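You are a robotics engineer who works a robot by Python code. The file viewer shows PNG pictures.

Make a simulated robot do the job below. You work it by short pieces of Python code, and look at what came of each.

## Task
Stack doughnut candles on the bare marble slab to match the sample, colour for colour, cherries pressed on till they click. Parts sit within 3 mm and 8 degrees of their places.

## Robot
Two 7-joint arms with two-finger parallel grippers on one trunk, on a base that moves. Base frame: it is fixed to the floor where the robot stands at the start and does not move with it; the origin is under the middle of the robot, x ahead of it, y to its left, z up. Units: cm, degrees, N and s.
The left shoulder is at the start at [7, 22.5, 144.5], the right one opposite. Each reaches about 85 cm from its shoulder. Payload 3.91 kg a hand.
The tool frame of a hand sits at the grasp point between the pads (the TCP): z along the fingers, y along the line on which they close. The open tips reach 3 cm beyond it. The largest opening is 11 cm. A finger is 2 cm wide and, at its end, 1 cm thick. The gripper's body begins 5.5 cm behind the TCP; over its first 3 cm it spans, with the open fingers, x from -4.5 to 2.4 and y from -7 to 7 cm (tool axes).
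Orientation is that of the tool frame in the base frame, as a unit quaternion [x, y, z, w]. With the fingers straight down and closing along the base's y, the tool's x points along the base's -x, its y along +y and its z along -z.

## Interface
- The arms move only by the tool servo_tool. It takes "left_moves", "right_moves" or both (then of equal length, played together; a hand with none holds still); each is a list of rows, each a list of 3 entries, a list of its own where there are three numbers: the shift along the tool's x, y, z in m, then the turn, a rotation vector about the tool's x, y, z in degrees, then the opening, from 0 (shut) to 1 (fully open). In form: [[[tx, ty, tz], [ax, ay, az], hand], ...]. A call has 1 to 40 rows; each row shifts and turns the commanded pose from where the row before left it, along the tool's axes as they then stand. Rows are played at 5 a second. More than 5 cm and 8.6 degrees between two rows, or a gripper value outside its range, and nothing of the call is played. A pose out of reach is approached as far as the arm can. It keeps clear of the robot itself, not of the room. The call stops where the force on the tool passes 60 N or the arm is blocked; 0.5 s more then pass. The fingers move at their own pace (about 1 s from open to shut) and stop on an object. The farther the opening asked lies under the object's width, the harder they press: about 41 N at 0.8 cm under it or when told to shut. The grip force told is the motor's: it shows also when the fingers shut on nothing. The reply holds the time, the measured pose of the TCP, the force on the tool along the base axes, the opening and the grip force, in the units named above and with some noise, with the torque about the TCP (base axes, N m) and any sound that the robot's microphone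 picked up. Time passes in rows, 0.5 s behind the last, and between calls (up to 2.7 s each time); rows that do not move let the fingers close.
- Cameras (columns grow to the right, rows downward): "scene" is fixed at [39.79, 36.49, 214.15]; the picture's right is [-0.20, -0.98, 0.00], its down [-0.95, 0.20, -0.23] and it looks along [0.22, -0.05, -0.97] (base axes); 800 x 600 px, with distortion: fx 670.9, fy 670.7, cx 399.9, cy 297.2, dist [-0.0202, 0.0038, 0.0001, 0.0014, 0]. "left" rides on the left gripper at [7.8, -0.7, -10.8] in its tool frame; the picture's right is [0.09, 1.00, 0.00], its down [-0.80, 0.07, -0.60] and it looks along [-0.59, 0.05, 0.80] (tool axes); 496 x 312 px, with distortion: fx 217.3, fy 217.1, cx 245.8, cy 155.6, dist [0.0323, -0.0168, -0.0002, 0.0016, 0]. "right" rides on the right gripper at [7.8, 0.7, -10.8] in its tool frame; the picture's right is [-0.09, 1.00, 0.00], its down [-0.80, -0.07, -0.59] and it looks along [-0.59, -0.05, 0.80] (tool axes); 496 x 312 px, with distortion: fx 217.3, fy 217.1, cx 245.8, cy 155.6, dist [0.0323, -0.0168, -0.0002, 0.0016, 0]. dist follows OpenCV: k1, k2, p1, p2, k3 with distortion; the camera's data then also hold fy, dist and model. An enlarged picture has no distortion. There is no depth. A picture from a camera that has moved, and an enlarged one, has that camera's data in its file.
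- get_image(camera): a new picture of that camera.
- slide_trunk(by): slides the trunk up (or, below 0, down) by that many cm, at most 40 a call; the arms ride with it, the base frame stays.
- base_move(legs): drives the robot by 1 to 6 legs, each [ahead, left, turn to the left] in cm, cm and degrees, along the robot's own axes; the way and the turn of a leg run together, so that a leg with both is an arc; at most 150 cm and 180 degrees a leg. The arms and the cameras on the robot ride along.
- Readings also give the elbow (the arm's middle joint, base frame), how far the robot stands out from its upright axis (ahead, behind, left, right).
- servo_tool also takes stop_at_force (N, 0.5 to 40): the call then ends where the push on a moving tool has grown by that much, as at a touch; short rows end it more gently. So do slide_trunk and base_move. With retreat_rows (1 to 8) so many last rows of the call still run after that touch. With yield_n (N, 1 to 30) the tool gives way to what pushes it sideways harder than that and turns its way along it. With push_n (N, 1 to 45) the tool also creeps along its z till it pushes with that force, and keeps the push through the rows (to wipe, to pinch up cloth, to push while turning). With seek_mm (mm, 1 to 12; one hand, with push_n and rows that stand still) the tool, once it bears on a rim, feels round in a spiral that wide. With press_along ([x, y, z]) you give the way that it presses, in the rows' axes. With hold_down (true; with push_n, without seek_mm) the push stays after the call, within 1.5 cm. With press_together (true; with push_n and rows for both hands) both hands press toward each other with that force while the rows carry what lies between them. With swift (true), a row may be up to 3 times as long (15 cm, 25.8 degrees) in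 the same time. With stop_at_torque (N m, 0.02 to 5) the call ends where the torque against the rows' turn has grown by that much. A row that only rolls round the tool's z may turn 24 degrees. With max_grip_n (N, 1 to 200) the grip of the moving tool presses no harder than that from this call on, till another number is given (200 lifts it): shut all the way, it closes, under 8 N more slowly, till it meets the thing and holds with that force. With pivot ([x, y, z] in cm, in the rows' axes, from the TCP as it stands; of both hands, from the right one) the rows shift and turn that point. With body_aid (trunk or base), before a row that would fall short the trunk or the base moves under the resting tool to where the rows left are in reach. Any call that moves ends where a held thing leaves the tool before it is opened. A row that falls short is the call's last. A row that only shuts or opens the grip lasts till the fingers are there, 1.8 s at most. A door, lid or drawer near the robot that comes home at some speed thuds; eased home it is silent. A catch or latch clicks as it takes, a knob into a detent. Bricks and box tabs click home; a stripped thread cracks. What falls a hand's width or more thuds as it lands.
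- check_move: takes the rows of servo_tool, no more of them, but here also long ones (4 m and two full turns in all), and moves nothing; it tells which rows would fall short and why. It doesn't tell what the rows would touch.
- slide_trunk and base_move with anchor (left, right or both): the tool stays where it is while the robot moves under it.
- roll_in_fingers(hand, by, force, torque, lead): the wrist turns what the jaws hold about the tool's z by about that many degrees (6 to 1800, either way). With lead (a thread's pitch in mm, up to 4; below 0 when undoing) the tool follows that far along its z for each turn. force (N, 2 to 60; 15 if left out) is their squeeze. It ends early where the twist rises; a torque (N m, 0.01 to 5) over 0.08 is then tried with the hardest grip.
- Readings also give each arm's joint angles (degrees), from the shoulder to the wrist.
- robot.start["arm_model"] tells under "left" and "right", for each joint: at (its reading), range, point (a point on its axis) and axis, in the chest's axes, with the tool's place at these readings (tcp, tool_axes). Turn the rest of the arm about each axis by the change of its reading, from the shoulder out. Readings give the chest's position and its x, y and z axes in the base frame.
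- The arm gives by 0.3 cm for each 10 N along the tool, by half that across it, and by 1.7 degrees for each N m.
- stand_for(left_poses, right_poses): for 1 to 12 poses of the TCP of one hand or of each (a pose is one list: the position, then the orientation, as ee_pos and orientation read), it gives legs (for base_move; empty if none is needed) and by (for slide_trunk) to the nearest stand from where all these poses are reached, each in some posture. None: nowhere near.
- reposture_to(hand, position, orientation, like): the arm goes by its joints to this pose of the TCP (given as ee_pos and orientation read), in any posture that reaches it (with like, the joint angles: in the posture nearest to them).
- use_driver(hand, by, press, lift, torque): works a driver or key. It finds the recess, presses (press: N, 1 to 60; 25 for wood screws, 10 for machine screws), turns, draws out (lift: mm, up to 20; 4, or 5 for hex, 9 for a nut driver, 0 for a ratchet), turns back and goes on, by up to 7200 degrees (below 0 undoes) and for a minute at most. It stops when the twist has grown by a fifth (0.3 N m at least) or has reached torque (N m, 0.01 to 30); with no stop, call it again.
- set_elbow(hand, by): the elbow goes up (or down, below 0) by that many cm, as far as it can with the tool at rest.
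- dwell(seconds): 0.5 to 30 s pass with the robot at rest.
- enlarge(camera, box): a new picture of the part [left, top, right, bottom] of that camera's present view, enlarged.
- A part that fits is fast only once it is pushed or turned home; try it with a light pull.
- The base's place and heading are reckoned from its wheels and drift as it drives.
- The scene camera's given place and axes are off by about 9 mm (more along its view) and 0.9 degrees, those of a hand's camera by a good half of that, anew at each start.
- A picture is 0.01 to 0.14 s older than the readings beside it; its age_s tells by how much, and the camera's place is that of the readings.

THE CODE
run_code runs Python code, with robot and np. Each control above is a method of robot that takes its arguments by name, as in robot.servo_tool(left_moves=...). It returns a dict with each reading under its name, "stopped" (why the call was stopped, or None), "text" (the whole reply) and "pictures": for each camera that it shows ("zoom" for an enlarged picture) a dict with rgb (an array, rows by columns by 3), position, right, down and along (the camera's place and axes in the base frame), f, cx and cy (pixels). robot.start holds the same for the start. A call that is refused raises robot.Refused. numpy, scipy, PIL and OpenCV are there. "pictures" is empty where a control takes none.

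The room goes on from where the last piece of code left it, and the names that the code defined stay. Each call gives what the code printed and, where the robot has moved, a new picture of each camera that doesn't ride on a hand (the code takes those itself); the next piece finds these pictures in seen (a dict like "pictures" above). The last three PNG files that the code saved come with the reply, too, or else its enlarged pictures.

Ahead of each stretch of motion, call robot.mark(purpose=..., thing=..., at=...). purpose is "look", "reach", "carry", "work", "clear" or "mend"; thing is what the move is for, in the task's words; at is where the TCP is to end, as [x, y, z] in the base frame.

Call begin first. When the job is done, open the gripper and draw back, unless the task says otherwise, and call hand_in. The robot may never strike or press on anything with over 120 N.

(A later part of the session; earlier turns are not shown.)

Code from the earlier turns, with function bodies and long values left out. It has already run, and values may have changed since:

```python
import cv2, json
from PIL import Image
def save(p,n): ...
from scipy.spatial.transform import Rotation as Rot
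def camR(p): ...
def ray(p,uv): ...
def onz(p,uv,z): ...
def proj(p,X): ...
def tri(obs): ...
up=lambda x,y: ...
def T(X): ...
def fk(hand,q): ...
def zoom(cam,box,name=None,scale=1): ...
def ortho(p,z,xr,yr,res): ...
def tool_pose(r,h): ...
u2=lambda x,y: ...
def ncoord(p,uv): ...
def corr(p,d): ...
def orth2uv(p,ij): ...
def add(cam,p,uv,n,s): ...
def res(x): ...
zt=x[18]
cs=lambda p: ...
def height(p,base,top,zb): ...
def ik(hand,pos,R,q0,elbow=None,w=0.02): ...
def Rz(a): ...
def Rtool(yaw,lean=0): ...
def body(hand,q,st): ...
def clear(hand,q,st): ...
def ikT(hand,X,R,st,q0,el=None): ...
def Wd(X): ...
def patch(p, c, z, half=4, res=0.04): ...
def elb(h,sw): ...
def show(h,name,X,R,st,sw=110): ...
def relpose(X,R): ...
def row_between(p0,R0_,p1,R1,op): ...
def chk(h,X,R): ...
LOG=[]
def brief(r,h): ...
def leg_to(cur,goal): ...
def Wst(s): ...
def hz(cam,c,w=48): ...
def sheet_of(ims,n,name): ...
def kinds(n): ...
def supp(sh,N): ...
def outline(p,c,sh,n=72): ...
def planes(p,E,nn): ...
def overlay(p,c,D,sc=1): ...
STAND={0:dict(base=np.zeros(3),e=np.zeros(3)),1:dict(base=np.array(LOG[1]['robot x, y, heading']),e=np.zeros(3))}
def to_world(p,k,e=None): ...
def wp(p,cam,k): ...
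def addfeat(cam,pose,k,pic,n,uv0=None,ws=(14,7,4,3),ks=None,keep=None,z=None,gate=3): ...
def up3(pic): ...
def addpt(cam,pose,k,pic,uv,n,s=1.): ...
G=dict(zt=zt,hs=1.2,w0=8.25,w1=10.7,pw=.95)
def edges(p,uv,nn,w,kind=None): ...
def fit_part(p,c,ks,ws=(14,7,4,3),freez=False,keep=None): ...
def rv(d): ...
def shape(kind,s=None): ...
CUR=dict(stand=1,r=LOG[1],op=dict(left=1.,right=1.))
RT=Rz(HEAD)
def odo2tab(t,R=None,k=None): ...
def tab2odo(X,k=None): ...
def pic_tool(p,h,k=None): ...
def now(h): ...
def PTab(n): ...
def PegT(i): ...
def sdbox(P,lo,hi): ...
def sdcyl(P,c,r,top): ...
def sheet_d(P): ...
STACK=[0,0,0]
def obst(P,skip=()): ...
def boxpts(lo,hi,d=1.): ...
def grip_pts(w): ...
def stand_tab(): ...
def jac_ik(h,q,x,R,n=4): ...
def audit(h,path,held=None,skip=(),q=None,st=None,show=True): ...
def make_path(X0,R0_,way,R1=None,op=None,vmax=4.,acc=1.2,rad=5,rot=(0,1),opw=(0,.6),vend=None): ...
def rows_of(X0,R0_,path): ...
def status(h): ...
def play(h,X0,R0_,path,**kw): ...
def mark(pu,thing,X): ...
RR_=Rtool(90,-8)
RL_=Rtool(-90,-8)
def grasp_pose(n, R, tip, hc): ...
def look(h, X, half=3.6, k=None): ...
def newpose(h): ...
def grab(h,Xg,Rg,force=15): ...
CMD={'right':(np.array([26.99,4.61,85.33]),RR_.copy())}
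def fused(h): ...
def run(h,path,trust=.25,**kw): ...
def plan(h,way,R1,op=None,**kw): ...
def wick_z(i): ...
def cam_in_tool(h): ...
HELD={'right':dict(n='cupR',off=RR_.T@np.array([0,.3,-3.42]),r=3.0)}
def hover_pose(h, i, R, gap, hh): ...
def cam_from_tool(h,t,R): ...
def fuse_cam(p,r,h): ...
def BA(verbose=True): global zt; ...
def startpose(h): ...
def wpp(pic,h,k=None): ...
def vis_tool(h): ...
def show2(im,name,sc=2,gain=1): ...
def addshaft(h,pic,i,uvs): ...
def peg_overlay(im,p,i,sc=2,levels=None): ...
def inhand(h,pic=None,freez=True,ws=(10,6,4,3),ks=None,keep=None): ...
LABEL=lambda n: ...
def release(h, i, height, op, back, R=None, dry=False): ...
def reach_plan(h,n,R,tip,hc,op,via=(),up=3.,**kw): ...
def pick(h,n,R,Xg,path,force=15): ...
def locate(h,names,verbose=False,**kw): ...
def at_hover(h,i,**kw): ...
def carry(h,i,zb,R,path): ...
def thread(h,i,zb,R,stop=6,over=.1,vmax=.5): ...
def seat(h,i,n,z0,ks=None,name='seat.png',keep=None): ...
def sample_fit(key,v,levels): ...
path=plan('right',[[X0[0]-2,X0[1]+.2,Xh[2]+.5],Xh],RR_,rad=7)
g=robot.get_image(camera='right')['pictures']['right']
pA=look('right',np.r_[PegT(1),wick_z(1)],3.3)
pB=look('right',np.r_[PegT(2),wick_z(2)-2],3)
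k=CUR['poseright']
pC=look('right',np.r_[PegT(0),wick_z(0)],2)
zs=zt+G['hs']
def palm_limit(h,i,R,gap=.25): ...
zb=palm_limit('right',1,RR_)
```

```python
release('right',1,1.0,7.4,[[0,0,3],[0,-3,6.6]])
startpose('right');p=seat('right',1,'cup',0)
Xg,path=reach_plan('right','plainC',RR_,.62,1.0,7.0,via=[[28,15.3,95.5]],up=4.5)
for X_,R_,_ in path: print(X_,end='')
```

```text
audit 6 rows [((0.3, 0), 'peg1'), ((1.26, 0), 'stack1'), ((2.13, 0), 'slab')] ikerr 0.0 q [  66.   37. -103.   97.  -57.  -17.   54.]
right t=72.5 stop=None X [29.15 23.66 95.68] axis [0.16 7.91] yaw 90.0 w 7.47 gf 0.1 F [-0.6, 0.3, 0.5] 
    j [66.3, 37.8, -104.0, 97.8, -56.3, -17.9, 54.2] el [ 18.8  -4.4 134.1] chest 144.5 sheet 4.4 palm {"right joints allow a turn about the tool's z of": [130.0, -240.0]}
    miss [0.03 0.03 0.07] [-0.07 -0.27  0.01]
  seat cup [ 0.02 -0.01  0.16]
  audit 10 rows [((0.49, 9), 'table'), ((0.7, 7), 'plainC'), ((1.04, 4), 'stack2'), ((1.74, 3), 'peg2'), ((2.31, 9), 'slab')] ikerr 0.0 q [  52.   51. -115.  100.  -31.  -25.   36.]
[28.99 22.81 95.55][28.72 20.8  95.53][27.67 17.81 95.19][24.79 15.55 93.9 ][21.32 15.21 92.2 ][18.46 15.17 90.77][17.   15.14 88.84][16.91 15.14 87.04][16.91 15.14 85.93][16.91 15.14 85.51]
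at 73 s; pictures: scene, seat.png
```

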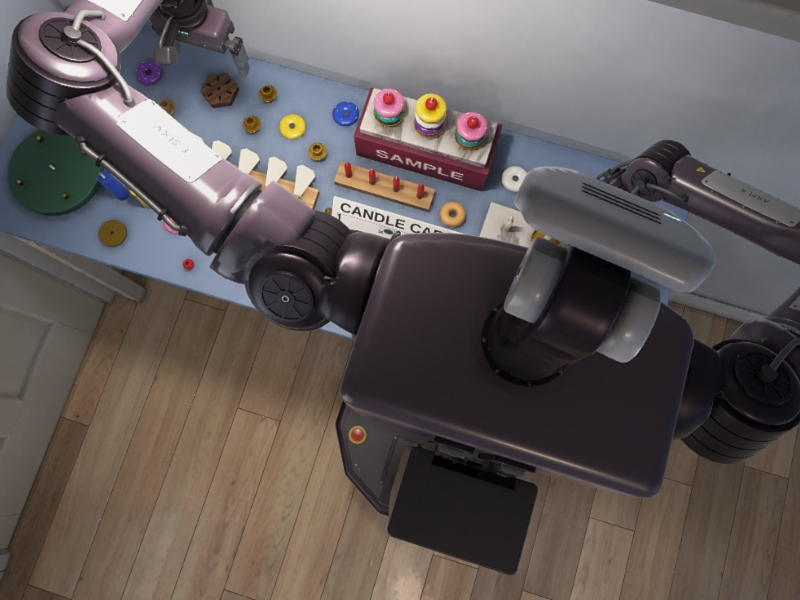

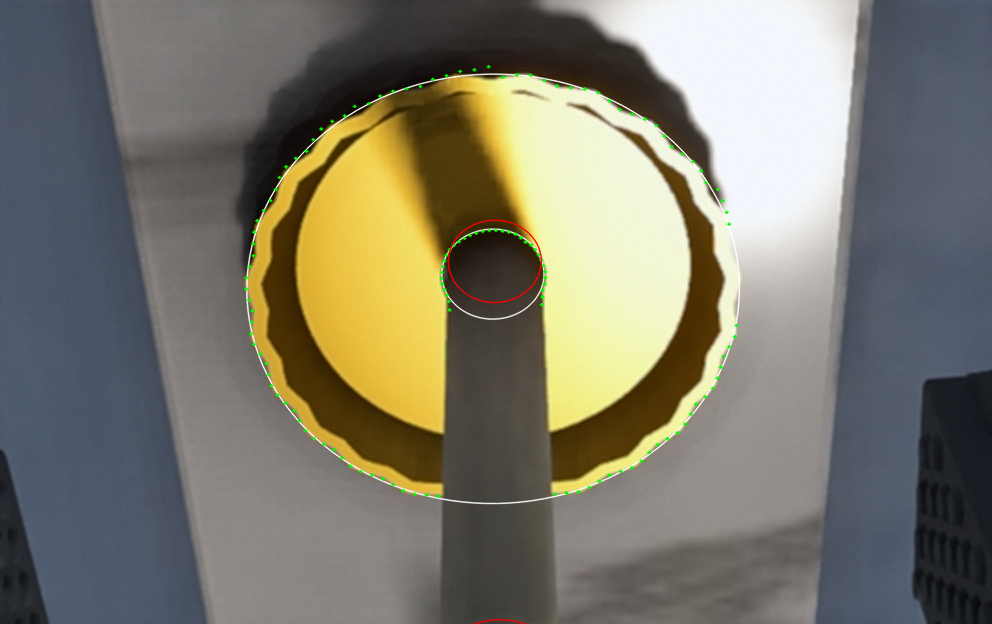

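```python
Xg,path=reach_plan('right','plainC',RR_,.62,1.0,7.0,via=[[27.5,14.8,96.3]],up=5)
pick('right','plainC',RR_,Xg,path)
Xh=hover_pose('right',1,RR_,1.2,1.0);X0=CMD['right'][0]
path=plan('right',[[X0[0]+1.5,X0[1]-.8,X0[2]+10.5],[28,16.5,Xh[2]+.2],Xh],RR_,rad=7)
audit('right',path,held=(HELD['right']['off'],2.6))
```

```text
audit 11 rows [((0.49, 10), 'table'), ((0.7, 8), 'plainC'), ((1.62, 3), 'peg2'), ((2.19, 5), 'stack2'), ((2.31, 10), 'slab')] ikerr 0.0 q [  52.   51. -115.  100.  -31.  -25.   36.]
right t=77.3 stop=None X [16.99 15.18 85.66] axis [-0.07  7.77] yaw 89.9 w 4.94 gf 12.1 F [-1.4, -0.1, 0.4] 
    j [52.6, 51.0, -115.7, 101.0, -31.2, -25.3, 36.7] el [ 11.9  -9.7 131.4] chest 144.4 sheet 4.3 j6 {"right joints allow a turn about the tool's z of": [150.0, -220.0]}
    miss [ 0.07 -0.02  0.11] [-0.22  0.09 -0.07]
  in hand plainC off [ 0.01  0.34 -3.7 ] was [-0.01  0.35 -3.59] res 0.21
  audit 10 rows [((1.24, 8), 'part-peg1'), ((1.31, 0), 'table'), ((3.03, 9), 'peg1'), ((3.12, 5), 'part-peg2'), ((3.26, 0), 'slab')] ikerr 0.0 q [  70.   37. -103.  102.  -61.  -16.   60.]
at 77 s; pictures: scene, held.png
```

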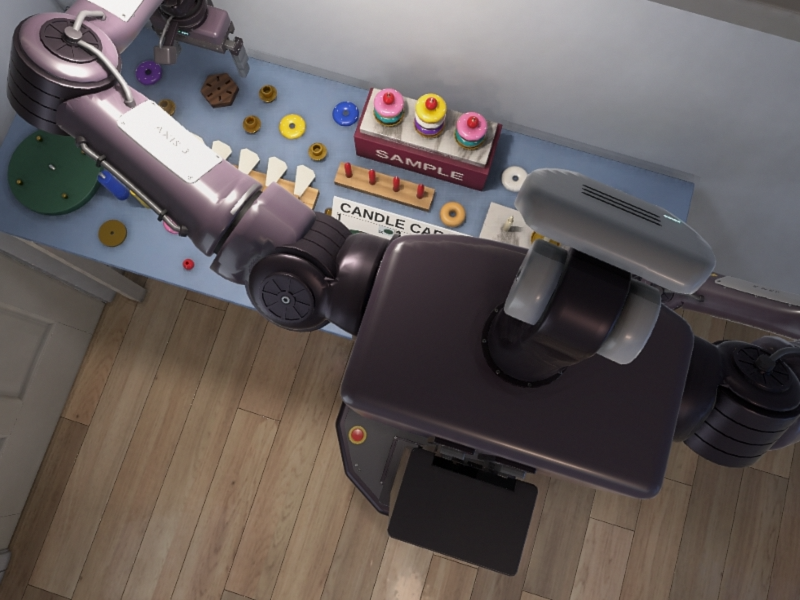

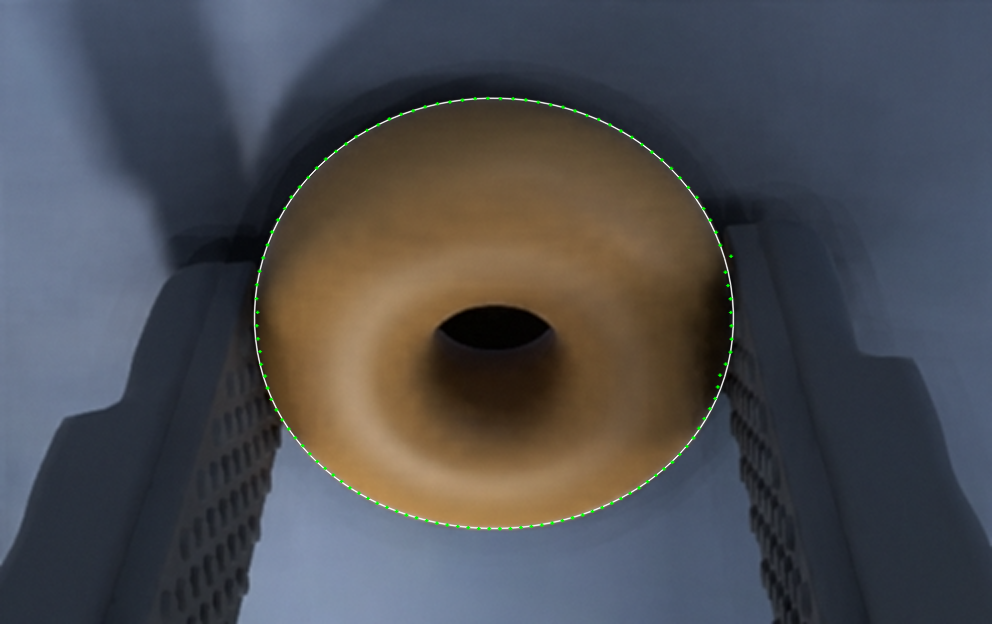

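```python
carry('right',1,zs+1.4,RR_,path)
locate('right',['white','plainB']);pA=look('right',np.r_[PegT(1),wick_z(1)],3.3);p=at_hover('right',1,pic=pA)
```

```text
right t=79.6 stop=None X [28.72 24.9  99.29] axis [-0.09  8.34] yaw 90.0 w 4.93 gf 12.0 F [1.0, 0.0, 0.2] 
    j [69.4, 38.1, -102.0, 103.0, -61.2, -17.3, 59.6] el [ 19.4  -4.6 135.2] chest 144.4 sheet 2.8 palm {"right joints allow a turn about the tool's z of": [120.0, -250.0]}
    miss [-0.25  0.08  0.05] [ 0.28  0.1  -0.  ]
   white [-0.09 -0.04  0.31]
   plainB [-0.02  0.06  0.18]
BA pegs [array([29.43, 34.85]), array([29.09, 26.88]), array([28.75, 18.91])] zt 81.92 bad []
  vis [28.71 24.86 99.2 ] cmd [28.85 24.82 99.19]
  in hand plainC off [ 0.01  0.38 -3.71] was [ 0.01  0.37 -3.7 ] res 0.32
at 80 s; pictures: scene, marks.png, held.png
```

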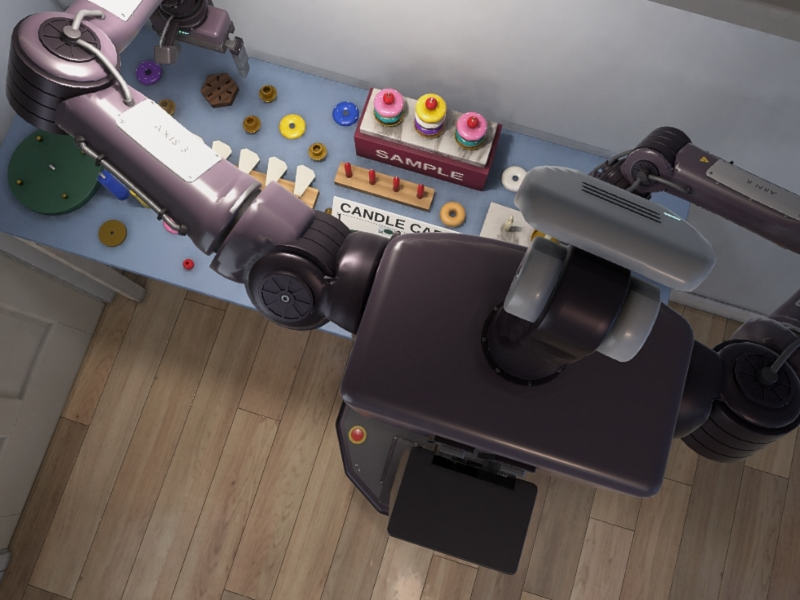

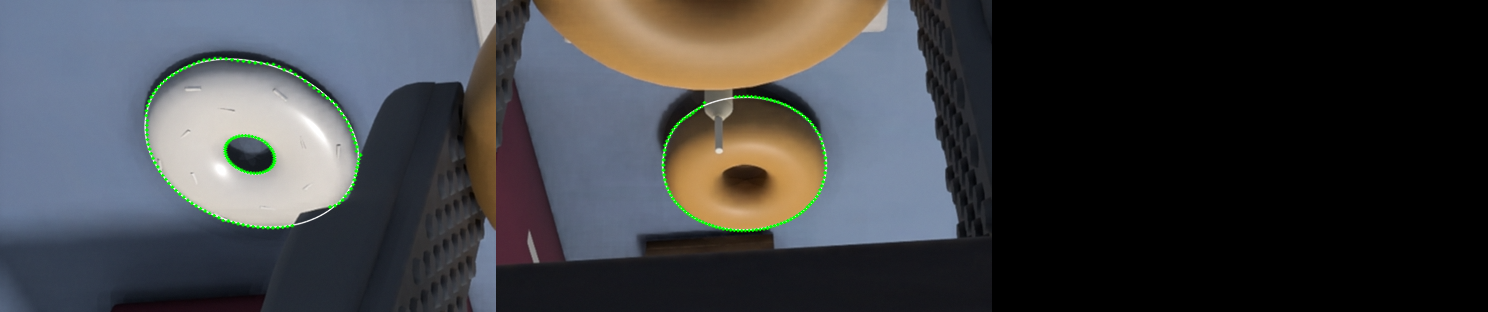

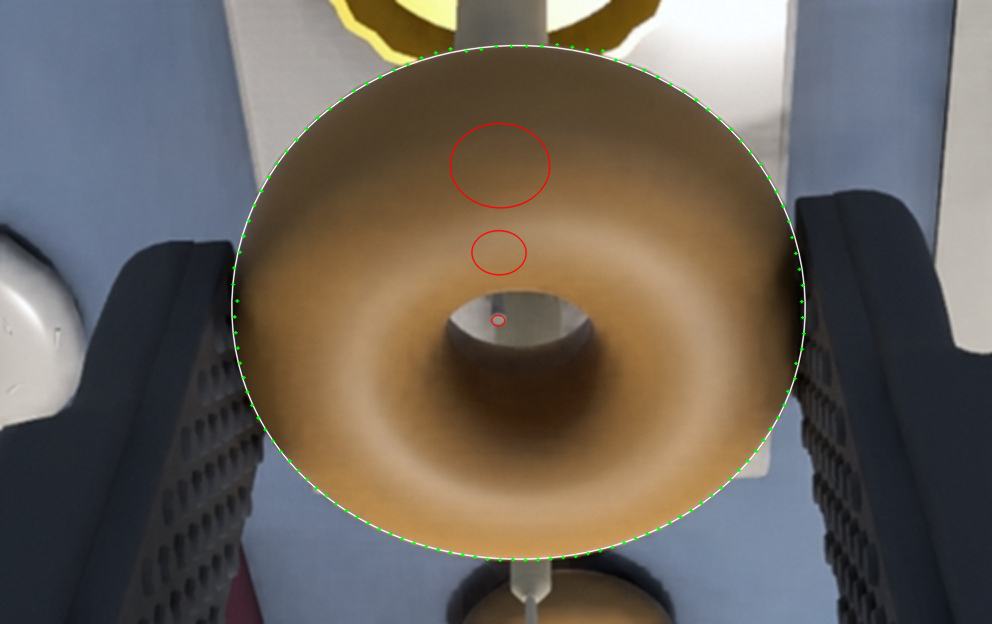

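```python
zb=palm_limit('right',1,RR_);print(zb-zs)
r=thread('right',1,zb,RR_,stop=None,over=0,vmax=1.2)
assert abs(r['right_force'][2])<9 and not r['stopped']
STACK[1]=2.4
X,R=CMD['right']
pth=[(X,R,7.2/11)]+make_path(X,R,[X+[0,0,3],X+[0,-4,9],[29.8,3,101.5]],RR_,(7.2/11,7.2/11),rad=[2,6])
q=audit('right',pth)
st=stand_tab()
for dv in (0,10,20,30,38,44): audit('right',[(pth[-1][0]+[0,dv,0],RR_,7.2/11)],q=q,st=(st[0],st[1]+dv,st[2],st[3]));p_,r_,nm=body('right',q,(st[0],st[1]+dv,st[2],st[3]));d=sheet_d(p_)-r_;print(dv,[(n,round(min(d[i] for i in range(len(d)) if nm[i]==n),1)) for n in set(nm)])
```

```text
1.3817073395688624
  audit 12 rows [((0.29, 11), 'peg1'), ((0.99, 11), 'stack1'), ((2.13, 11), 'slab')] ikerr 0.0 q [  60.   28. -107.   84.  -49.  -18.   50.]
right t=82.5 stop=None X [29.13 26.56 89.02] axis [-0.21  7.91] yaw 90.1 w 4.93 gf 12.5 F [-0.2, 0.9, 0.3] 
    j [60.3, 28.4, -107.2, 84.6, -48.9, -17.8, 50.3] el [ 19.9  -0.2 130.4] chest 144.5 sheet 4.6 j6 {"right joints allow a turn about the tool's z of": [260.0, -250.0]}
    miss [0.08 0.04 0.1 ] [-0.07  0.16  0.09]
  bottom at [29.11 26.89  1.41] wanted 1.3817073395688624
  audit 12 rows [((0.32, 0), 'peg1'), ((0.6, 0), 'stack1'), ((2.15, 0), 'slab')] ikerr 0.0 q [  75.   68. -105.  102.  -59.   -4.   31.]
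  audit 1 rows [] ikerr 0.0 q [  75.   68. -105.  102.  -59.   -4.   31.]
0 [('j5', np.float64(26.7)), ('j6', np.float64(23.3)), ('j7', np.float64(20.7)), ('palm', np.float64(18.8)), ('cam', np.float64(26.2)), ('elbow', np.float64(43.2)), ('upper', np.float64(38.0)), ('fore', np.float64(27.9))]
  audit 1 rows [] ikerr 0.0 q [  75.   68. -105.  102.  -59.   -4.   31.]
10 [('j5', np.float64(20.9)), ('j6', np.float64(15.8)), ('j7', np.float64(13.1)), ('palm', np.float64(9.8)), ('cam', np.float64(18.0)), ('elbow', np.float64(36.1)), ('upper', np.float64(34.5)), ('fore', np.float64(21.6))]
  audit 1 rows [] ikerr 0.0 q [  75.   68. -105.  102.  -59.   -4.   31.]
20 [('j5', np.float64(18.2)), ('j6', np.float64(11.1)), ('j7', np.float64(8.9)), ('palm', np.float64(4.2)), ('cam', np.float64(12.2)), ('elbow', np.float64(30.3)), ('upper', np.float64(31.4)), ('fore', np.float64(18.1))]
  audit 1 rows [] ikerr 0.0 q [  75.   68. -105.  102.  -59.   -4.   31.]
30 [('j5', np.float64(18.1)), ('j6', np.float64(10.7)), ('j7', np.float64(8.9)), ('palm', np.float64(4.1)), ('cam', np.float64(9.4)), ('elbow', np.float64(26.7)), ('upper', np.float64(28.7)), ('fore', np.float64(17.8))]
  audit 1 rows [] ikerr 0.0 q [  75.   68. -105.  102.  -59.   -4.   31.]
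38 [('j5', np.float64(18.1)), ('j6', np.float64(10.7)), ('j7', np.float64(8.9)), ('palm', np.float64(4.1)), ('cam', np.float64(9.4)), ('elbow', np.float64(25.8)), ('upper', np.float64(27.9)), ('fore', np.float64(17.8))]
  audit 1 rows [] ikerr 0.0 q [  75.   68. -105.  102.  -59.   -4.   31.]
44 [('j5', np.float64(18.1)), ('j6', np.float64(10.7)), ('j7', np.float64(8.9)), ('palm', np.float64(4.1)), ('cam', np.float64(9.4)), ('elbow', np.float64(25.8)), ('upper', np.float64(27.9)), ('fore', np.float64(17.8))]
at 82 s; pictures: scene, seat.png
```

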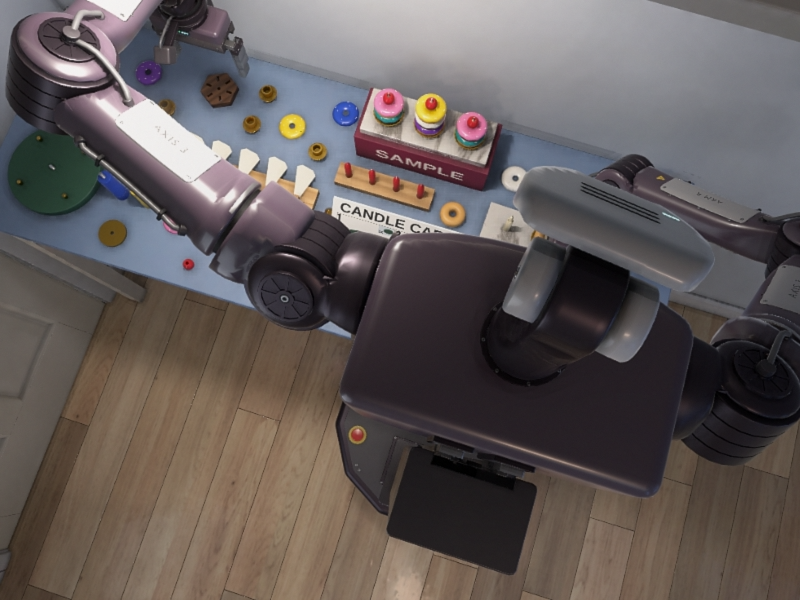

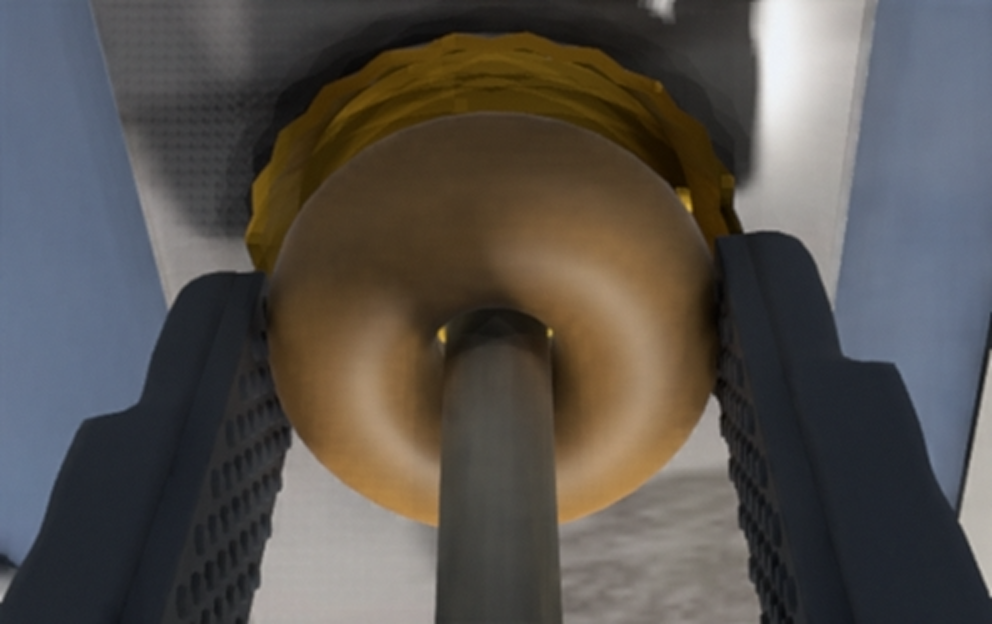

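```python
pth=[(X,R,7.2/11)]+make_path(X,R,[X+[0,0,3],X+[0,-4,9],[30.2,3,101.5]],RR_,(7.2/11,7.2/11),rad=[2,6])
mark('clear','plain dough ring',pth[-1][0]);HELD['right']=None;run('right',pth)
g=robot.get_image(camera='right')['pictures']['right'];Image.fromarray(up3(g)['rgb']).save('right.png')
locate('right',['green'])
st=stand_tab();ql=np.array(CUR['r']['left_joint angles'])
Xs=grasp_pose('pinkB',RL_,.13,.3)+[0,1,9]
for sw in (80,95,110):
    qh,e=ikT('left',Xs,RL_,st,[50,60,-110,100,-20,-20,20],elb('left',sw));print('sw',sw,qh.round(),round(e,2))
    P_=make_path(Xs,RL_,[Xs+[0,-1,-9]],RL_,(.7,.7));q=audit('left',P_,q=qh)
    P_=make_path(P_[-1][0],RL_,[[8,76,96],[29.5,76,99],[29.3,20,99],[28.8,19.2,91]],RL_,(.5,.5),rad=[6,12,1]);q=audit('left',P_,q=q)
    p_,r_,nm=body('left',q,st);d=sheet_d(p_)-r_;print('   ',d.min().round(1),nm[d.argmin()])
    if sw==95:
        for t in np.linspace(0,1,9):
            qq=ql+(qh-ql)*t;x,R_,P,A=fk('left',qq);p_,r_,nm=body('left',qq,st);print('    ',(Rz(st[2])@x+[st[0],st[1],st[3]]).round(1),(Rz(st[2])@P[3]+[st[0],st[1],st[3]]).round(1),(sheet_d(p_)-r_).min().round(1),(51-p_[:,0]-r_).min().round(1))
```

```text
right t=86.6 stop=None X [ 30.32   2.95 101.47] axis [-0.16  7.99] yaw 90.1 w 7.22 gf 0.0 F [-0.1, 0.3, 1.5] 
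    j [74.6, 68.2, -103.6, 101.5, -59.5, -4.0, 30.3] el [  8.9 -14.6 140.5] chest 144.5 sheet 19.1 palm {"right joints allow a turn about the tool's z of": [140.0, -210.0]}
    miss [0.17 0.02 0.01] [-0.03  0.14  0.1 ]
   green [-0.   -0.1  -0.01]
BA pegs [array([29.43, 34.86]), array([29.09, 26.89]), array([28.75, 18.92])] zt 81.92 bad []
  vis [ 30.32   3.05 101.51] cmd [ 30.24   3.   101.5 ]
sw 80 [ 17.  95. -87. 116. -21. -11.   8.] 0.01
  audit 6 rows [((-0.0, 5), 'table'), ((0.64, 5), 'plainA'), ((1.05, 4), 'pinkB')] ikerr 0.0 q [ 15.  79. -89. 100. -16. -12.   6.]
  audit 26 rows [((-0.3, 25), 'stack2'), ((-0.16, 0), 'pinkB'), ((0.79, 0), 'table'), ((1.66, 0), 'plainA'), ((2.06, 24), 'peg2'), ((2.77, 20), 'peg1')] ikerr 0.0 q [ 48. -12. -85.  47. -60. -33.  45.]
    4.4 j6
sw 95 [-35.  99. -39. 116. -15. -10.  12.] 0.01
  audit 6 rows [((-0.0, 5), 'table'), ((0.64, 5), 'plainA'), ((1.05, 4), 'pinkB')] ikerr 0.0 q [-30.  73. -36.  99. -26. -15.  -4.]
  audit 26 rows [((-0.3, 25), 'stack2'), ((-0.16, 0), 'pinkB'), ((0.79, 0), 'table'), ((1.66, 0), 'plainA'), ((2.06, 24), 'peg2'), ((2.77, 20), 'peg1')] ikerr 1.8 q [ 43. -12. -75.  47. -60. -42.  37.]
    4.1 j6
     [ 33.2  90.8 114.2] [  7.   84.6 152.4] 26.7 11.0
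     [ 30.4  90.7 110.4] [  6.2  85.1 151.8] 23.3 13.5
     [ 27.3  90.  106.8] [  5.3  85.5 151.1] 20.2 16.4
     [ 24.1  88.7 103.5] [  4.5  85.9 150.4] 17.8 19.6
     [ 20.6  86.8 100.5] [  3.6  86.3 149.6] 16.1 23.1
     [17.  84.2 98. ] [  2.8  86.6 148.9] 14.7 26.7
     [13.4 81.2 96. ] [  1.9  86.8 148.1] 13.2 30.2
     [ 9.9 77.7 94.7] [  1.1  87.  147.3] 11.3 33.6
     [ 6.5 74.  94. ] [  0.3  87.2 146.6] 7.8 37.0
sw 110 [-48. 102. -29. 117. -11. -10.  15.] 0.0
  audit 6 rows [((-0.0, 5), 'table'), ((0.64, 5), 'plainA'), ((1.05, 4), 'pinkB')] ikerr 0.0 q [-39.  68. -22.  99. -30. -17.  -9.]
  audit 26 rows [((-0.3, 25), 'stack2'), ((-0.16, 0), 'pinkB'), ((0.79, 0), 'table'), ((1.66, 0), 'plainA'), ((2.06, 24), 'peg2'), ((2.77, 20), 'peg1')] ikerr 85.1 q [-66. 127.  48. 144. -37. -20.  96.]
    11.4 cam
at 87 s; pictures: scene, right.png, marks.png
```

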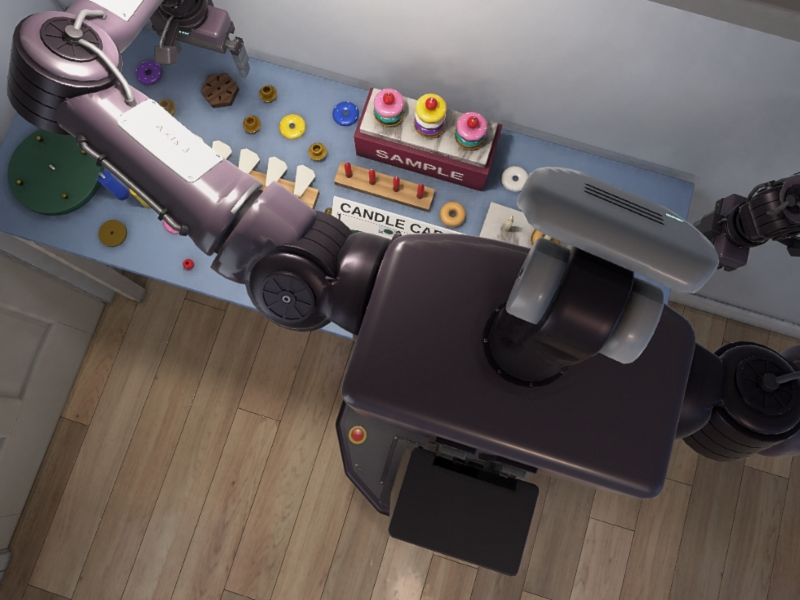

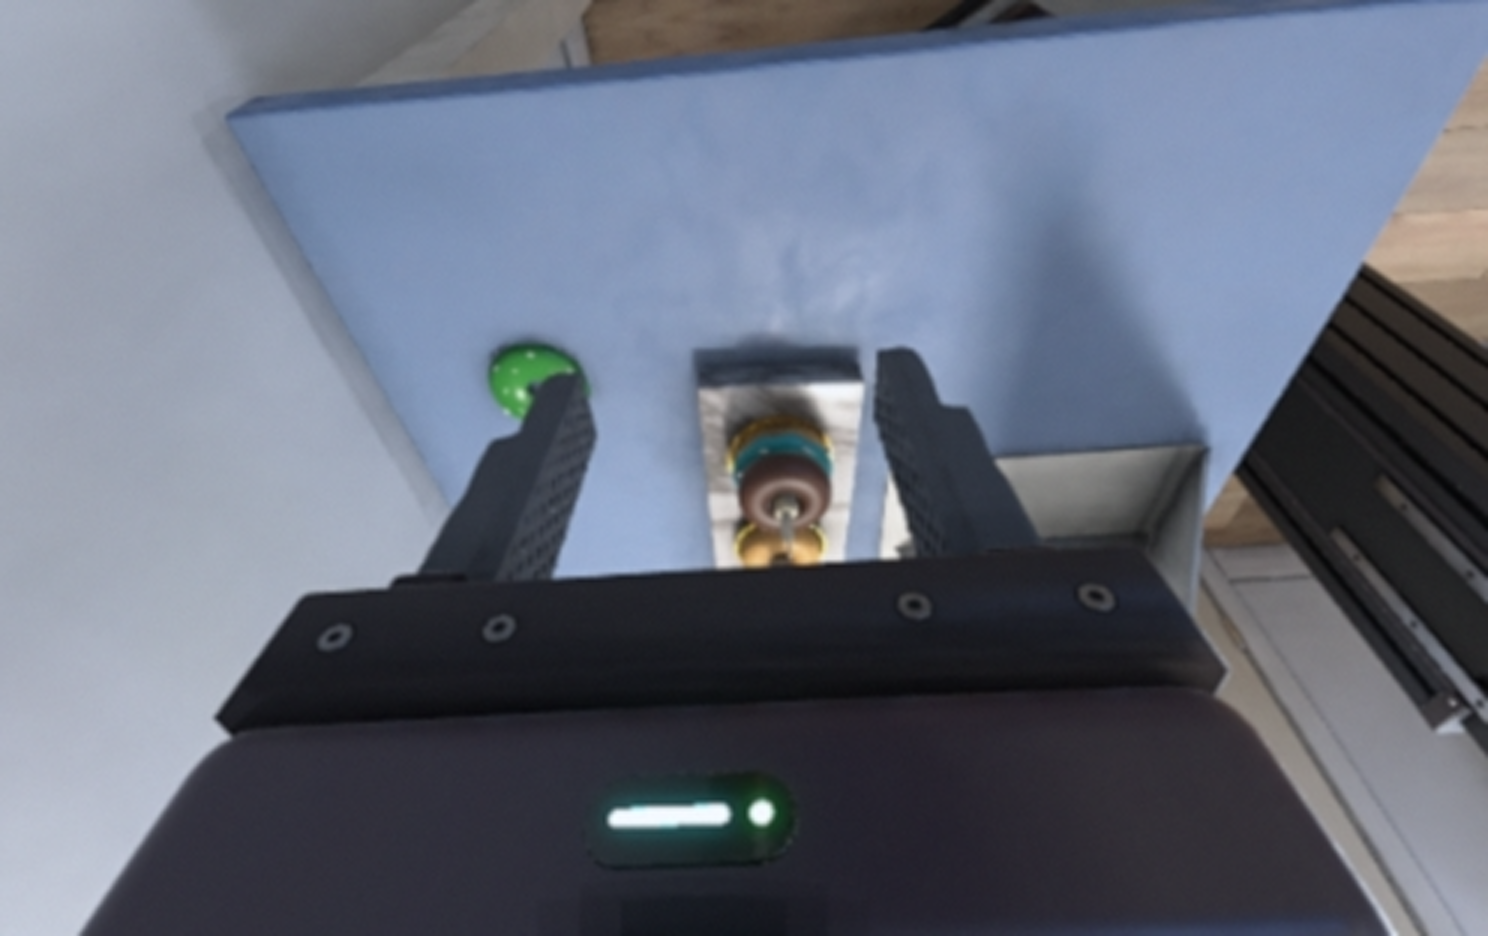

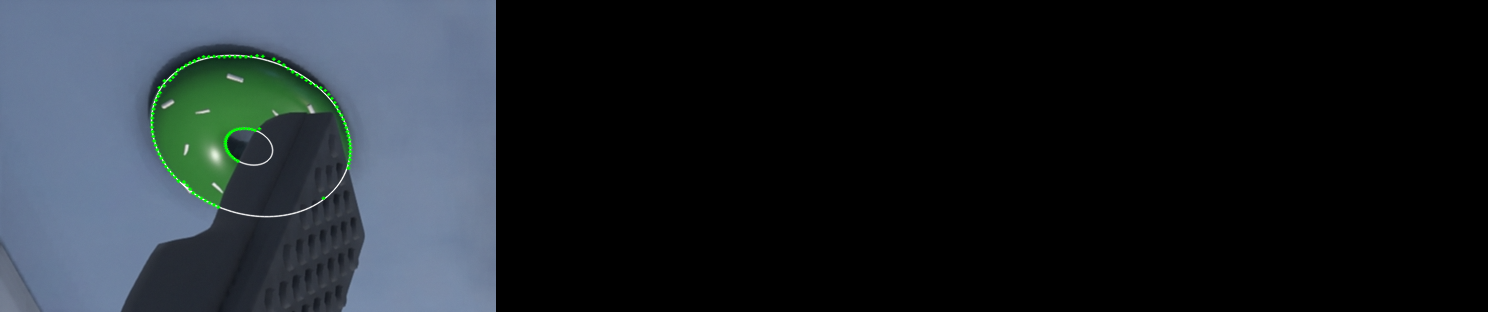

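```python
def chain(q,st,legs):
    out=[]
    for name,way,R0_,R1 in legs:
        P_=make_path(way[0],R0_,way[1:],R1,(.6,.6),rad=8);Rs=Rz(st[2]);Q=[];dm=99;em=0
        for X,R,_ in P_:
            q,e=jac_ik('left',q,Rs.T@(X-[st[0],st[1],st[3]]),Rs.T@R,5);Q.append(q);em=max(em,e);p_,r_,nm=body('left',q,st);g=np.array([n not in('palm','cam') for n in nm]);dm=min(dm,(sheet_d(p_)-r_)[g].min())
        Q=np.array(Q);print(f'   {name:10s} end',q.round().astype(int),'j2max %d j3min %d j5min %d step %d sheet %.1f err %.1f'%(Q[:,1].max(),Q[:,2].min(),Q[:,4].min(),np.abs(np.diff(Q,axis=0)).max(),dm,em))
    return q
def trip(n,i,R=RL_):
    a=np.r_[PTab(n),85.2];b=np.r_[PegT(i),90]+[0,.3,0];mid=[[a[0],max(a[1],74),95],[29.5,76,99],[29.3,b[1]+1,99]]
    return [(n+'>',[a]+mid+[b],R,RL_)],[('>'+n,[b]+mid[::-1]+[a],RL_,R)]
for like in ([40,70,-105,112,-15,-20,15],[55,75,-125,112,-15,-15,15],[30,55,-85,112,-25,-35,15]):
    qh,e=ikT('left',Xs,RL_,st,like);print(qh.round(),e)
    legs=[('down',[Xs,Xs+[0,-1,-9]],RL_,RL_)]+trip('pinkB',2)[0]+trip('cherryB',2)[1]+trip('cherryB',2)[0]
    for n in ('chocB','tealA','plainA','pinkA','cherryC'): legs+=trip(n,0)[1]+trip(n,0)[0]
    chain(qh,st,legs)
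```

```text
[  38.   96. -106.  116.  -23.  -12.    7.] 0.00031775298694708604
   down       end [  33   78 -110  100  -13  -11    9] j2max 94 j3min -109 j5min -21 step 4 sheet 6.8 err 0.0
   pinkB>     end [ 53 -14 -97  45 -58 -22  53] j2max 93 j3min -109 j5min -71 step 10 sheet 4.4 err 0.0
   >cherryB   end [  37   78 -104   82  -23    5    5] j2max 90 j3min -103 j5min -72 step 10 sheet 4.6 err 0.0
   cherryB>   end [ 53 -14 -97  45 -58 -22  53] j2max 90 j3min -103 j5min -72 step 10 sheet 4.4 err 0.0
   >chocB     end [  38   81 -115   89  -13    2    6] j2max 95 j3min -114 j5min -67 step 7 sheet 5.2 err 0.0
   chocB>     end [ 54  17 -97  76 -56 -24  52] j2max 96 j3min -114 j5min -66 step 7 sheet 5.1 err 0.0
   >tealA     end [  39   78 -111   73  -18   15    3] j2max 92 j3min -111 j5min -67 step 7 sheet 5.2 err 0.0
   tealA>     end [ 55  17 -97  76 -56 -23  52] j2max 92 j3min -111 j5min -66 step 7 sheet 5.1 err 0.0
   >plainA    end [  42   71 -107   96  -25  -12   16] j2max 85 j3min -107 j5min -66 step 7 sheet 2.6 err 0.0
   plainA>    end [ 55  17 -97  76 -56 -23  52] j2max 85 j3min -106 j5min -66 step 7 sheet 2.9 err 0.0
   >pinkA     end [  35   70 -110   48  -18   33   -1] j2max 89 j3min -109 j5min -66 step 8 sheet 5.2 err 0.0
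   pinkA>     end [ 56  16 -99  76 -56 -22  54] j2max 89 j3min -110 j5min -65 step 8 sheet 5.1 err 0.0
   >cherryC   end [  40   80 -125   71   -5   20    5] j2max 98 j3min -124 j5min -65 step 8 sheet 5.2 err 0.0
   cherryC>   end [  57   16 -101   77  -55  -21   55] j2max 98 j3min -124 j5min -64 step 9 sheet 5.2 err 0.0
[  55.   96. -122.  116.  -25.  -12.    6.] 0.000339505737721929
   down       end [  48   76 -128  100  -10  -11   12] j2max 94 j3min -127 j5min -23 step 5 sheet 6.8 err 0.0
   pinkB>     end [  58  -16 -107   46  -55  -13   61] j2max 94 j3min -127 j5min -65 step 10 sheet 4.8 err 0.0
   >cherryB   end [  52   76 -124   83  -18    6    9] j2max 90 j3min -123 j5min -65 step 10 sheet 4.9 err 0.0
   cherryB>   end [  58  -16 -108   46  -55  -12   62] j2max 90 j3min -123 j5min -65 step 10 sheet 4.8 err 0.0
   >chocB     end [  56   79 -136   89   -9    3    9] j2max 97 j3min -135 j5min -59 step 9 sheet 5.5 err 0.0
   chocB>     end [  64   14 -111   78  -50  -15   61] j2max 97 j3min -135 j5min -58 step 9 sheet 5.4 err 0.0
   >tealA     end [  57   75 -136   73  -11   16    9] j2max 92 j3min -135 j5min -58 step 9 sheet 5.5 err 0.0
   tealA>     end [  66   13 -114   78  -49  -14   63] j2max 93 j3min -135 j5min -56 step 9 sheet 5.5 err 0.0
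   >plainA    end [  62   67 -133   97  -18  -10   23] j2max 84 j3min -133 j5min -56 step 8 sheet 2.3 err 0.0
   plainA>    end [  67   13 -116   78  -48  -13   64] j2max 83 j3min -133 j5min -55 step 8 sheet 2.6 err 0.0
   >pinkA     end [  48   68 -137   49   -2   34   16] j2max 89 j3min -140 j5min -55 step 14 sheet 5.6 err 0.0
   pinkA>     end [  70   11 -122   79  -44  -10   68] j2max 89 j3min -145 j5min -50 step 14 sheet 5.7 err 0.0
   >cherryC   end [  55   77 -147   71    3   20   12] j2max 105 j3min -147 j5min -50 step 20 sheet 5.8 err 6.4
   cherryC>   end [  67   12 -116   78  -47  -13   65] j2max 101 j3min -147 j5min -54 step 14 sheet 5.6 err 0.1
[ 23.  95. -92. 116. -21. -11.   8.] 0.0005844275039595753
   down       end [ 20  79 -95 100 -15 -12   7] j2max 94 j3min -95 j5min -20 step 4 sheet 6.8 err 0.0
   pinkB>     end [ 49 -13 -89  44 -59 -29  46] j2max 93 j3min -95 j5min -76 step 9 sheet 4.2 err 0.0
   >cherryB   end [ 23  78 -87  82 -26   4   2] j2max 90 j3min -87 j5min -76 step 9 sheet 4.4 err 0.0
   cherryB>   end [ 48 -13 -87  44 -59 -30  45] j2max 90 j3min -87 j5min -77 step 9 sheet 4.2 err 0.0
   >chocB     end [ 24  82 -99  89 -16   2   4] j2max 95 j3min -98 j5min -72 step 7 sheet 5.0 err 0.0
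   chocB>     end [ 47  17 -86  75 -60 -30  45] j2max 95 j3min -98 j5min -73 step 7 sheet 4.9 err 0.0
   >tealA     end [ 25  78 -93  72 -23  14  -1] j2max 92 j3min -92 j5min -73 step 6 sheet 5.0 err 0.0
   tealA>     end [ 46  17 -85  75 -61 -31  45] j2max 92 j3min -92 j5min -73 step 6 sheet 4.9 err 0.0
   >plainA    end [ 25  72 -87  96 -29 -14  11] j2max 85 j3min -86 j5min -73 step 6 sheet 2.7 err 0.0
   plainA>    end [ 46  17 -84  75 -61 -32  44] j2max 85 j3min -86 j5min -74 step 6 sheet 2.9 err 0.0
   >pinkA     end [ 24  70 -87  45 -30  30 -13] j2max 89 j3min -87 j5min -74 step 9 sheet 4.9 err 0.0
   pinkA>     end [ 45  17 -83  75 -61 -32  43] j2max 89 j3min -87 j5min -75 step 9 sheet 4.8 err 0.0
   >cherryC   end [ 17  81 -96  70 -11  19  -1] j2max 98 j3min -95 j5min -75 step 7 sheet 4.9 err 0.0
   cherryC>   end [ 44  17 -81  75 -62 -33  42] j2max 98 j3min -95 j5min -75 step 6 sheet 4.8 err 0.0
at 87 s; pictures: none, as the robot has not moved
```

```python
Xs=grasp_pose('pinkB',RL_,.13,.3)+[.5,2,10]
qh,e=ikT('left',Xs,RL_,st,[28,95,-97,116,-22,-11,8]);print(qh.round(),e,Xs)
for t in np.linspace(0,1,9):
    qq=ql+(qh-ql)*t;x,R_,P,A=fk('left',qq);p_,r_,nm=body('left',qq,st);Xt=Rz(st[2])@x+[st[0],st[1],st[3]]
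    D=obst(grip_pts(11)@(Rz(st[2])@R_).T+Xt);k_=min(D,key=lambda k:D[k].min())
    print(Xt.round(1),(Rz(st[2])@P[3]+[st[0],st[1],st[3]]).round(1),(sheet_d(p_)-r_).min().round(1),k_,D[k_].min().round(1))
```

```text
[ 29.  97. -96. 116. -24. -10.   7.] 4.6563892504516616e-05 [ 6.95 75.01 95.02]
[ 33.2  90.8 114.2] [  7.   84.6 152.4] 26.7 wall 13.5
[ 29.4  92.9 112.1] [  5.   85.2 152.7] 25.1 wall 16.8
[ 25.5  93.8 109.6] [  3.   85.7 152.5] 23.6 yelcandle 18.8
[ 21.7  93.4 106.7] [  1.1  86.2 152. ] 22.1 yelcandle 15.2
[ 18.   91.6 103.7] [ -0.5  86.6 151.2] 20.7 yelcandle 12.8
[ 14.7  88.7 100.8] [ -1.9  86.9 150.1] 19.2 blades 12.2
[11.8 84.8 98.2] [ -2.9  87.1 148.9] 17.0 blades 9.6
[ 9.2 80.1 96.3] [ -3.6  87.3 147.6] 13.8 blades 8.2
[ 7. 75. 95.] [ -4.   87.4 146.2] 8.8 sheet 7.6
at 87 s; pictures: none, as the robot has not moved
```

```python
def odoR(R): return Rz(-STAND[CUR['stand']]['e'][2])@RT@R
mark('reach','pink icing',grasp_pose('pinkB',RL_,.13,.3))
r=robot.reposture_to(hand='left',position=[float(a) for a in tab2odo(Xs)],orientation=[float(a) for a in Rot.from_matrix(odoR(RL_)).as_quat()],like=[float(a) for a in qh]);LOG.append(r);CUR['r']=r
status('left');X,R=fused('left');print(X-Xs);CMD['left']=((Xs+X)/2,RL_.copy())
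g=robot.get_image(camera='left')['pictures']['left'];Image.fromarray(up3(g)['rgb']).save('left.png')
locate('left',['pinkB','plainA','chocB'],verbose=True)
```

```text
left t=90.8 stop=None X [ 6.79 75.01 95.11] axis [-0.19 -7.82] yaw -90.1 w 10.97 gf 0.1 F [0.1, -1.0, 0.8] 
    j [28.0, 97.6, -94.8, 117.0, -23.4, -10.3, 7.5] el [ -3.9  87.7 146.2] chest 144.6 sheet 8.7 palm {}
[-0.06 -0.01  0.08]
   pinkB [-0.21 -0.12  0.21]
   plainA [-0.2  -0.15  0.08]
   chocB [-0.16 -0.17 -0.07]
calscene [-1.23  0.39  0.21  0.1   1.91  2.83] +- [0.06 0.06 0.09 0.14 0.14 0.09]
calleft [ 0.36  0.14 -0.5   0.04  0.26  1.28] +- [0.1  0.08 0.07 0.03 0.03 0.03]
calright [ 0.25  0.03 -0.37  0.18 -0.03 -0.84] +- [0.05 0.05 0.04 0.02 0.02 0.04]
st1 [-0.2   0.03 -0.03] +- [0.07 0.06 0.09]
G [81.96  1.92  8.   10.45  0.95  0.58] +- [0.05 0.05 0.04 0.05 0.01 0.  ]
{'d_R': 2.11, 'd_a': 0.48, 'd_b': 0.87, 'i_R': 1.75, 'i_a': 1.03, 'i_b': 0.81, 'i_h': 0.1, 'i_bd': 0.11, 'ih_r': 0.65, 'ih_h': 0.55, 'c_r': 2.98, 'c_h': 0.9, 'ch_r': 0.63, 'ch_h': 0.16, 'k_a': 1.09, 'k_b': 1.11, 'k_h': 0.8, 'kh_r': 0.33, 'kh_h': 1.74, 'd_h': 0.91}
BA pegs [array([29.36, 34.86]), array([29.03, 26.9 ]), array([28.71, 18.93])] zt 81.96 bad []
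  vis [ 6.86 75.1  95.04] cmd [ 6.92 75.01 95.06]
at 91 s; pictures: scene, left.png, marks.png
```

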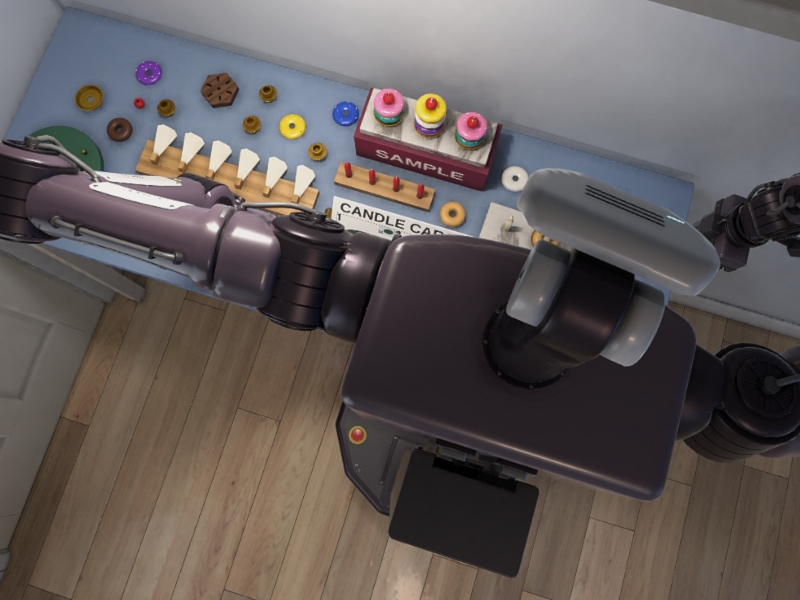

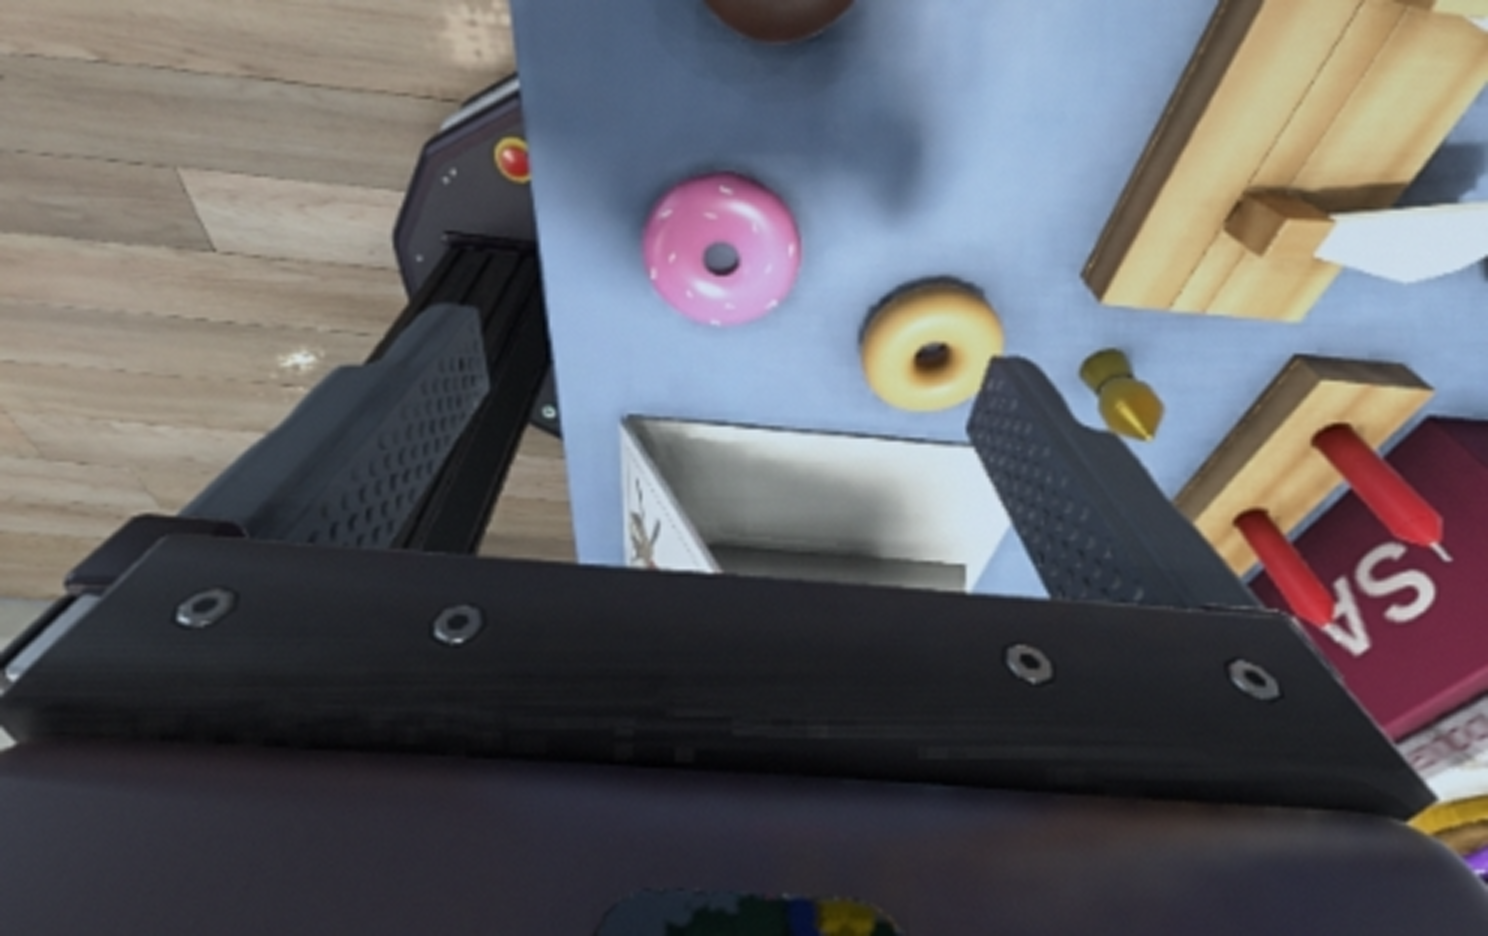

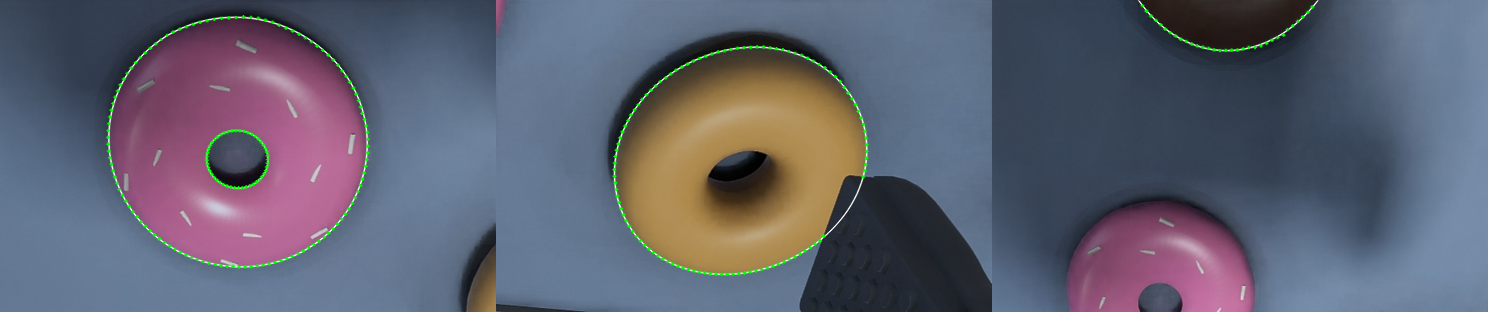

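```python
zs=zt+G['hs']
CMD['left']=(vis_tool('left')[0],RL_.copy())
Xg,path=reach_plan('left','pinkB',RL_,.1,.3,7.2,up=3.5)
pick('left','pinkB',RL_,Xg,path,force=12)
def carry_plan_left(i,hh,via,gap=1.2,**kw):
    Xh=hover_pose('left',i,RL_,gap,hh);path=plan('left',via+[Xh],RL_,**kw);audit('left',path,held=(HELD['left']['off'],HELD['left']['r']));print(Xh);return path
X0=CMD['left'][0]
path=carry_plan_left(2,.55,[[X0[0]+1,X0[1]+1,93],[30,76,97],[29.6,40,99.5],[29,24,99.5]],rad=[5,13,6,2],vmax=4.8)
for X_,R_,_ in path: print(X_.round(1),end='')
print(robot.check_move(left_moves=rows_of(*CMD['left'],path))['text'])
```

```text
audit 7 rows [((-0.03, 6), 'table'), ((0.8, 5), 'pinkB'), ((0.84, 6), 'plainA')] ikerr 0.0 q [ 24.  78. -99. 100. -15. -12.   7.]
left t=95.2 stop=None X [ 6.47 72.76 85.17] axis [-0.12 -7.89] yaw -90.0 w 5.47 gf 12.1 F [0.6, 0.7, 0.7] 
    j [22.3, 78.9, -97.7, 100.4, -14.6, -12.4, 7.1] el [ -0.7  86.7 137.5] chest 144.6 sheet 6.1 palm {"left joints allow a turn about the tool's z of": [180.0, -170.0]}
    miss [ 0.1  -0.15  0.06] [ 0.11  0.04 -0.04]
  in hand pinkB off [-0.02 -0.35 -3.09] was [-0.   -0.38 -3.07] res 0.29
  audit 21 rows [((0.79, 0), 'table'), ((1.53, 0), 'plainA'), ((1.56, 20), 'part-peg2'), ((1.89, 18), 'part-peg1'), ((2.84, 20), 'peg2'), ((2.88, 1), 'part-plainA'), ((3.36, 1), 'part-chocB')] ikerr 0.0 q [ 54.  -7. -86.  60. -69. -31.  58.]
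[28.63 20.59 96.17]
[ 6.5 73.  85.9][ 6.7 73.3 87.8][ 7.6 73.7 90.8][10.9 74.2 93.5][15.5 74.7 94.4][20.1 75.  95.3][24.6 74.3 96.1][28.1 71.3 97. ][29.6 66.9 97.6][29.8 62.2 98. ][29.8 57.5 98.3][29.7 52.8 98.6][29.7 48.1 98.9][29.6 43.4 99.2][29.5 38.7 99.4][29.4 34.  99.5][29.2 29.3 99.5][29.  25.1 99.4][28.8 22.4 98. ][28.7 21.1 96.7][28.6 20.6 96.2]every row is in reach
at 95 s; pictures: scene, held.png
```

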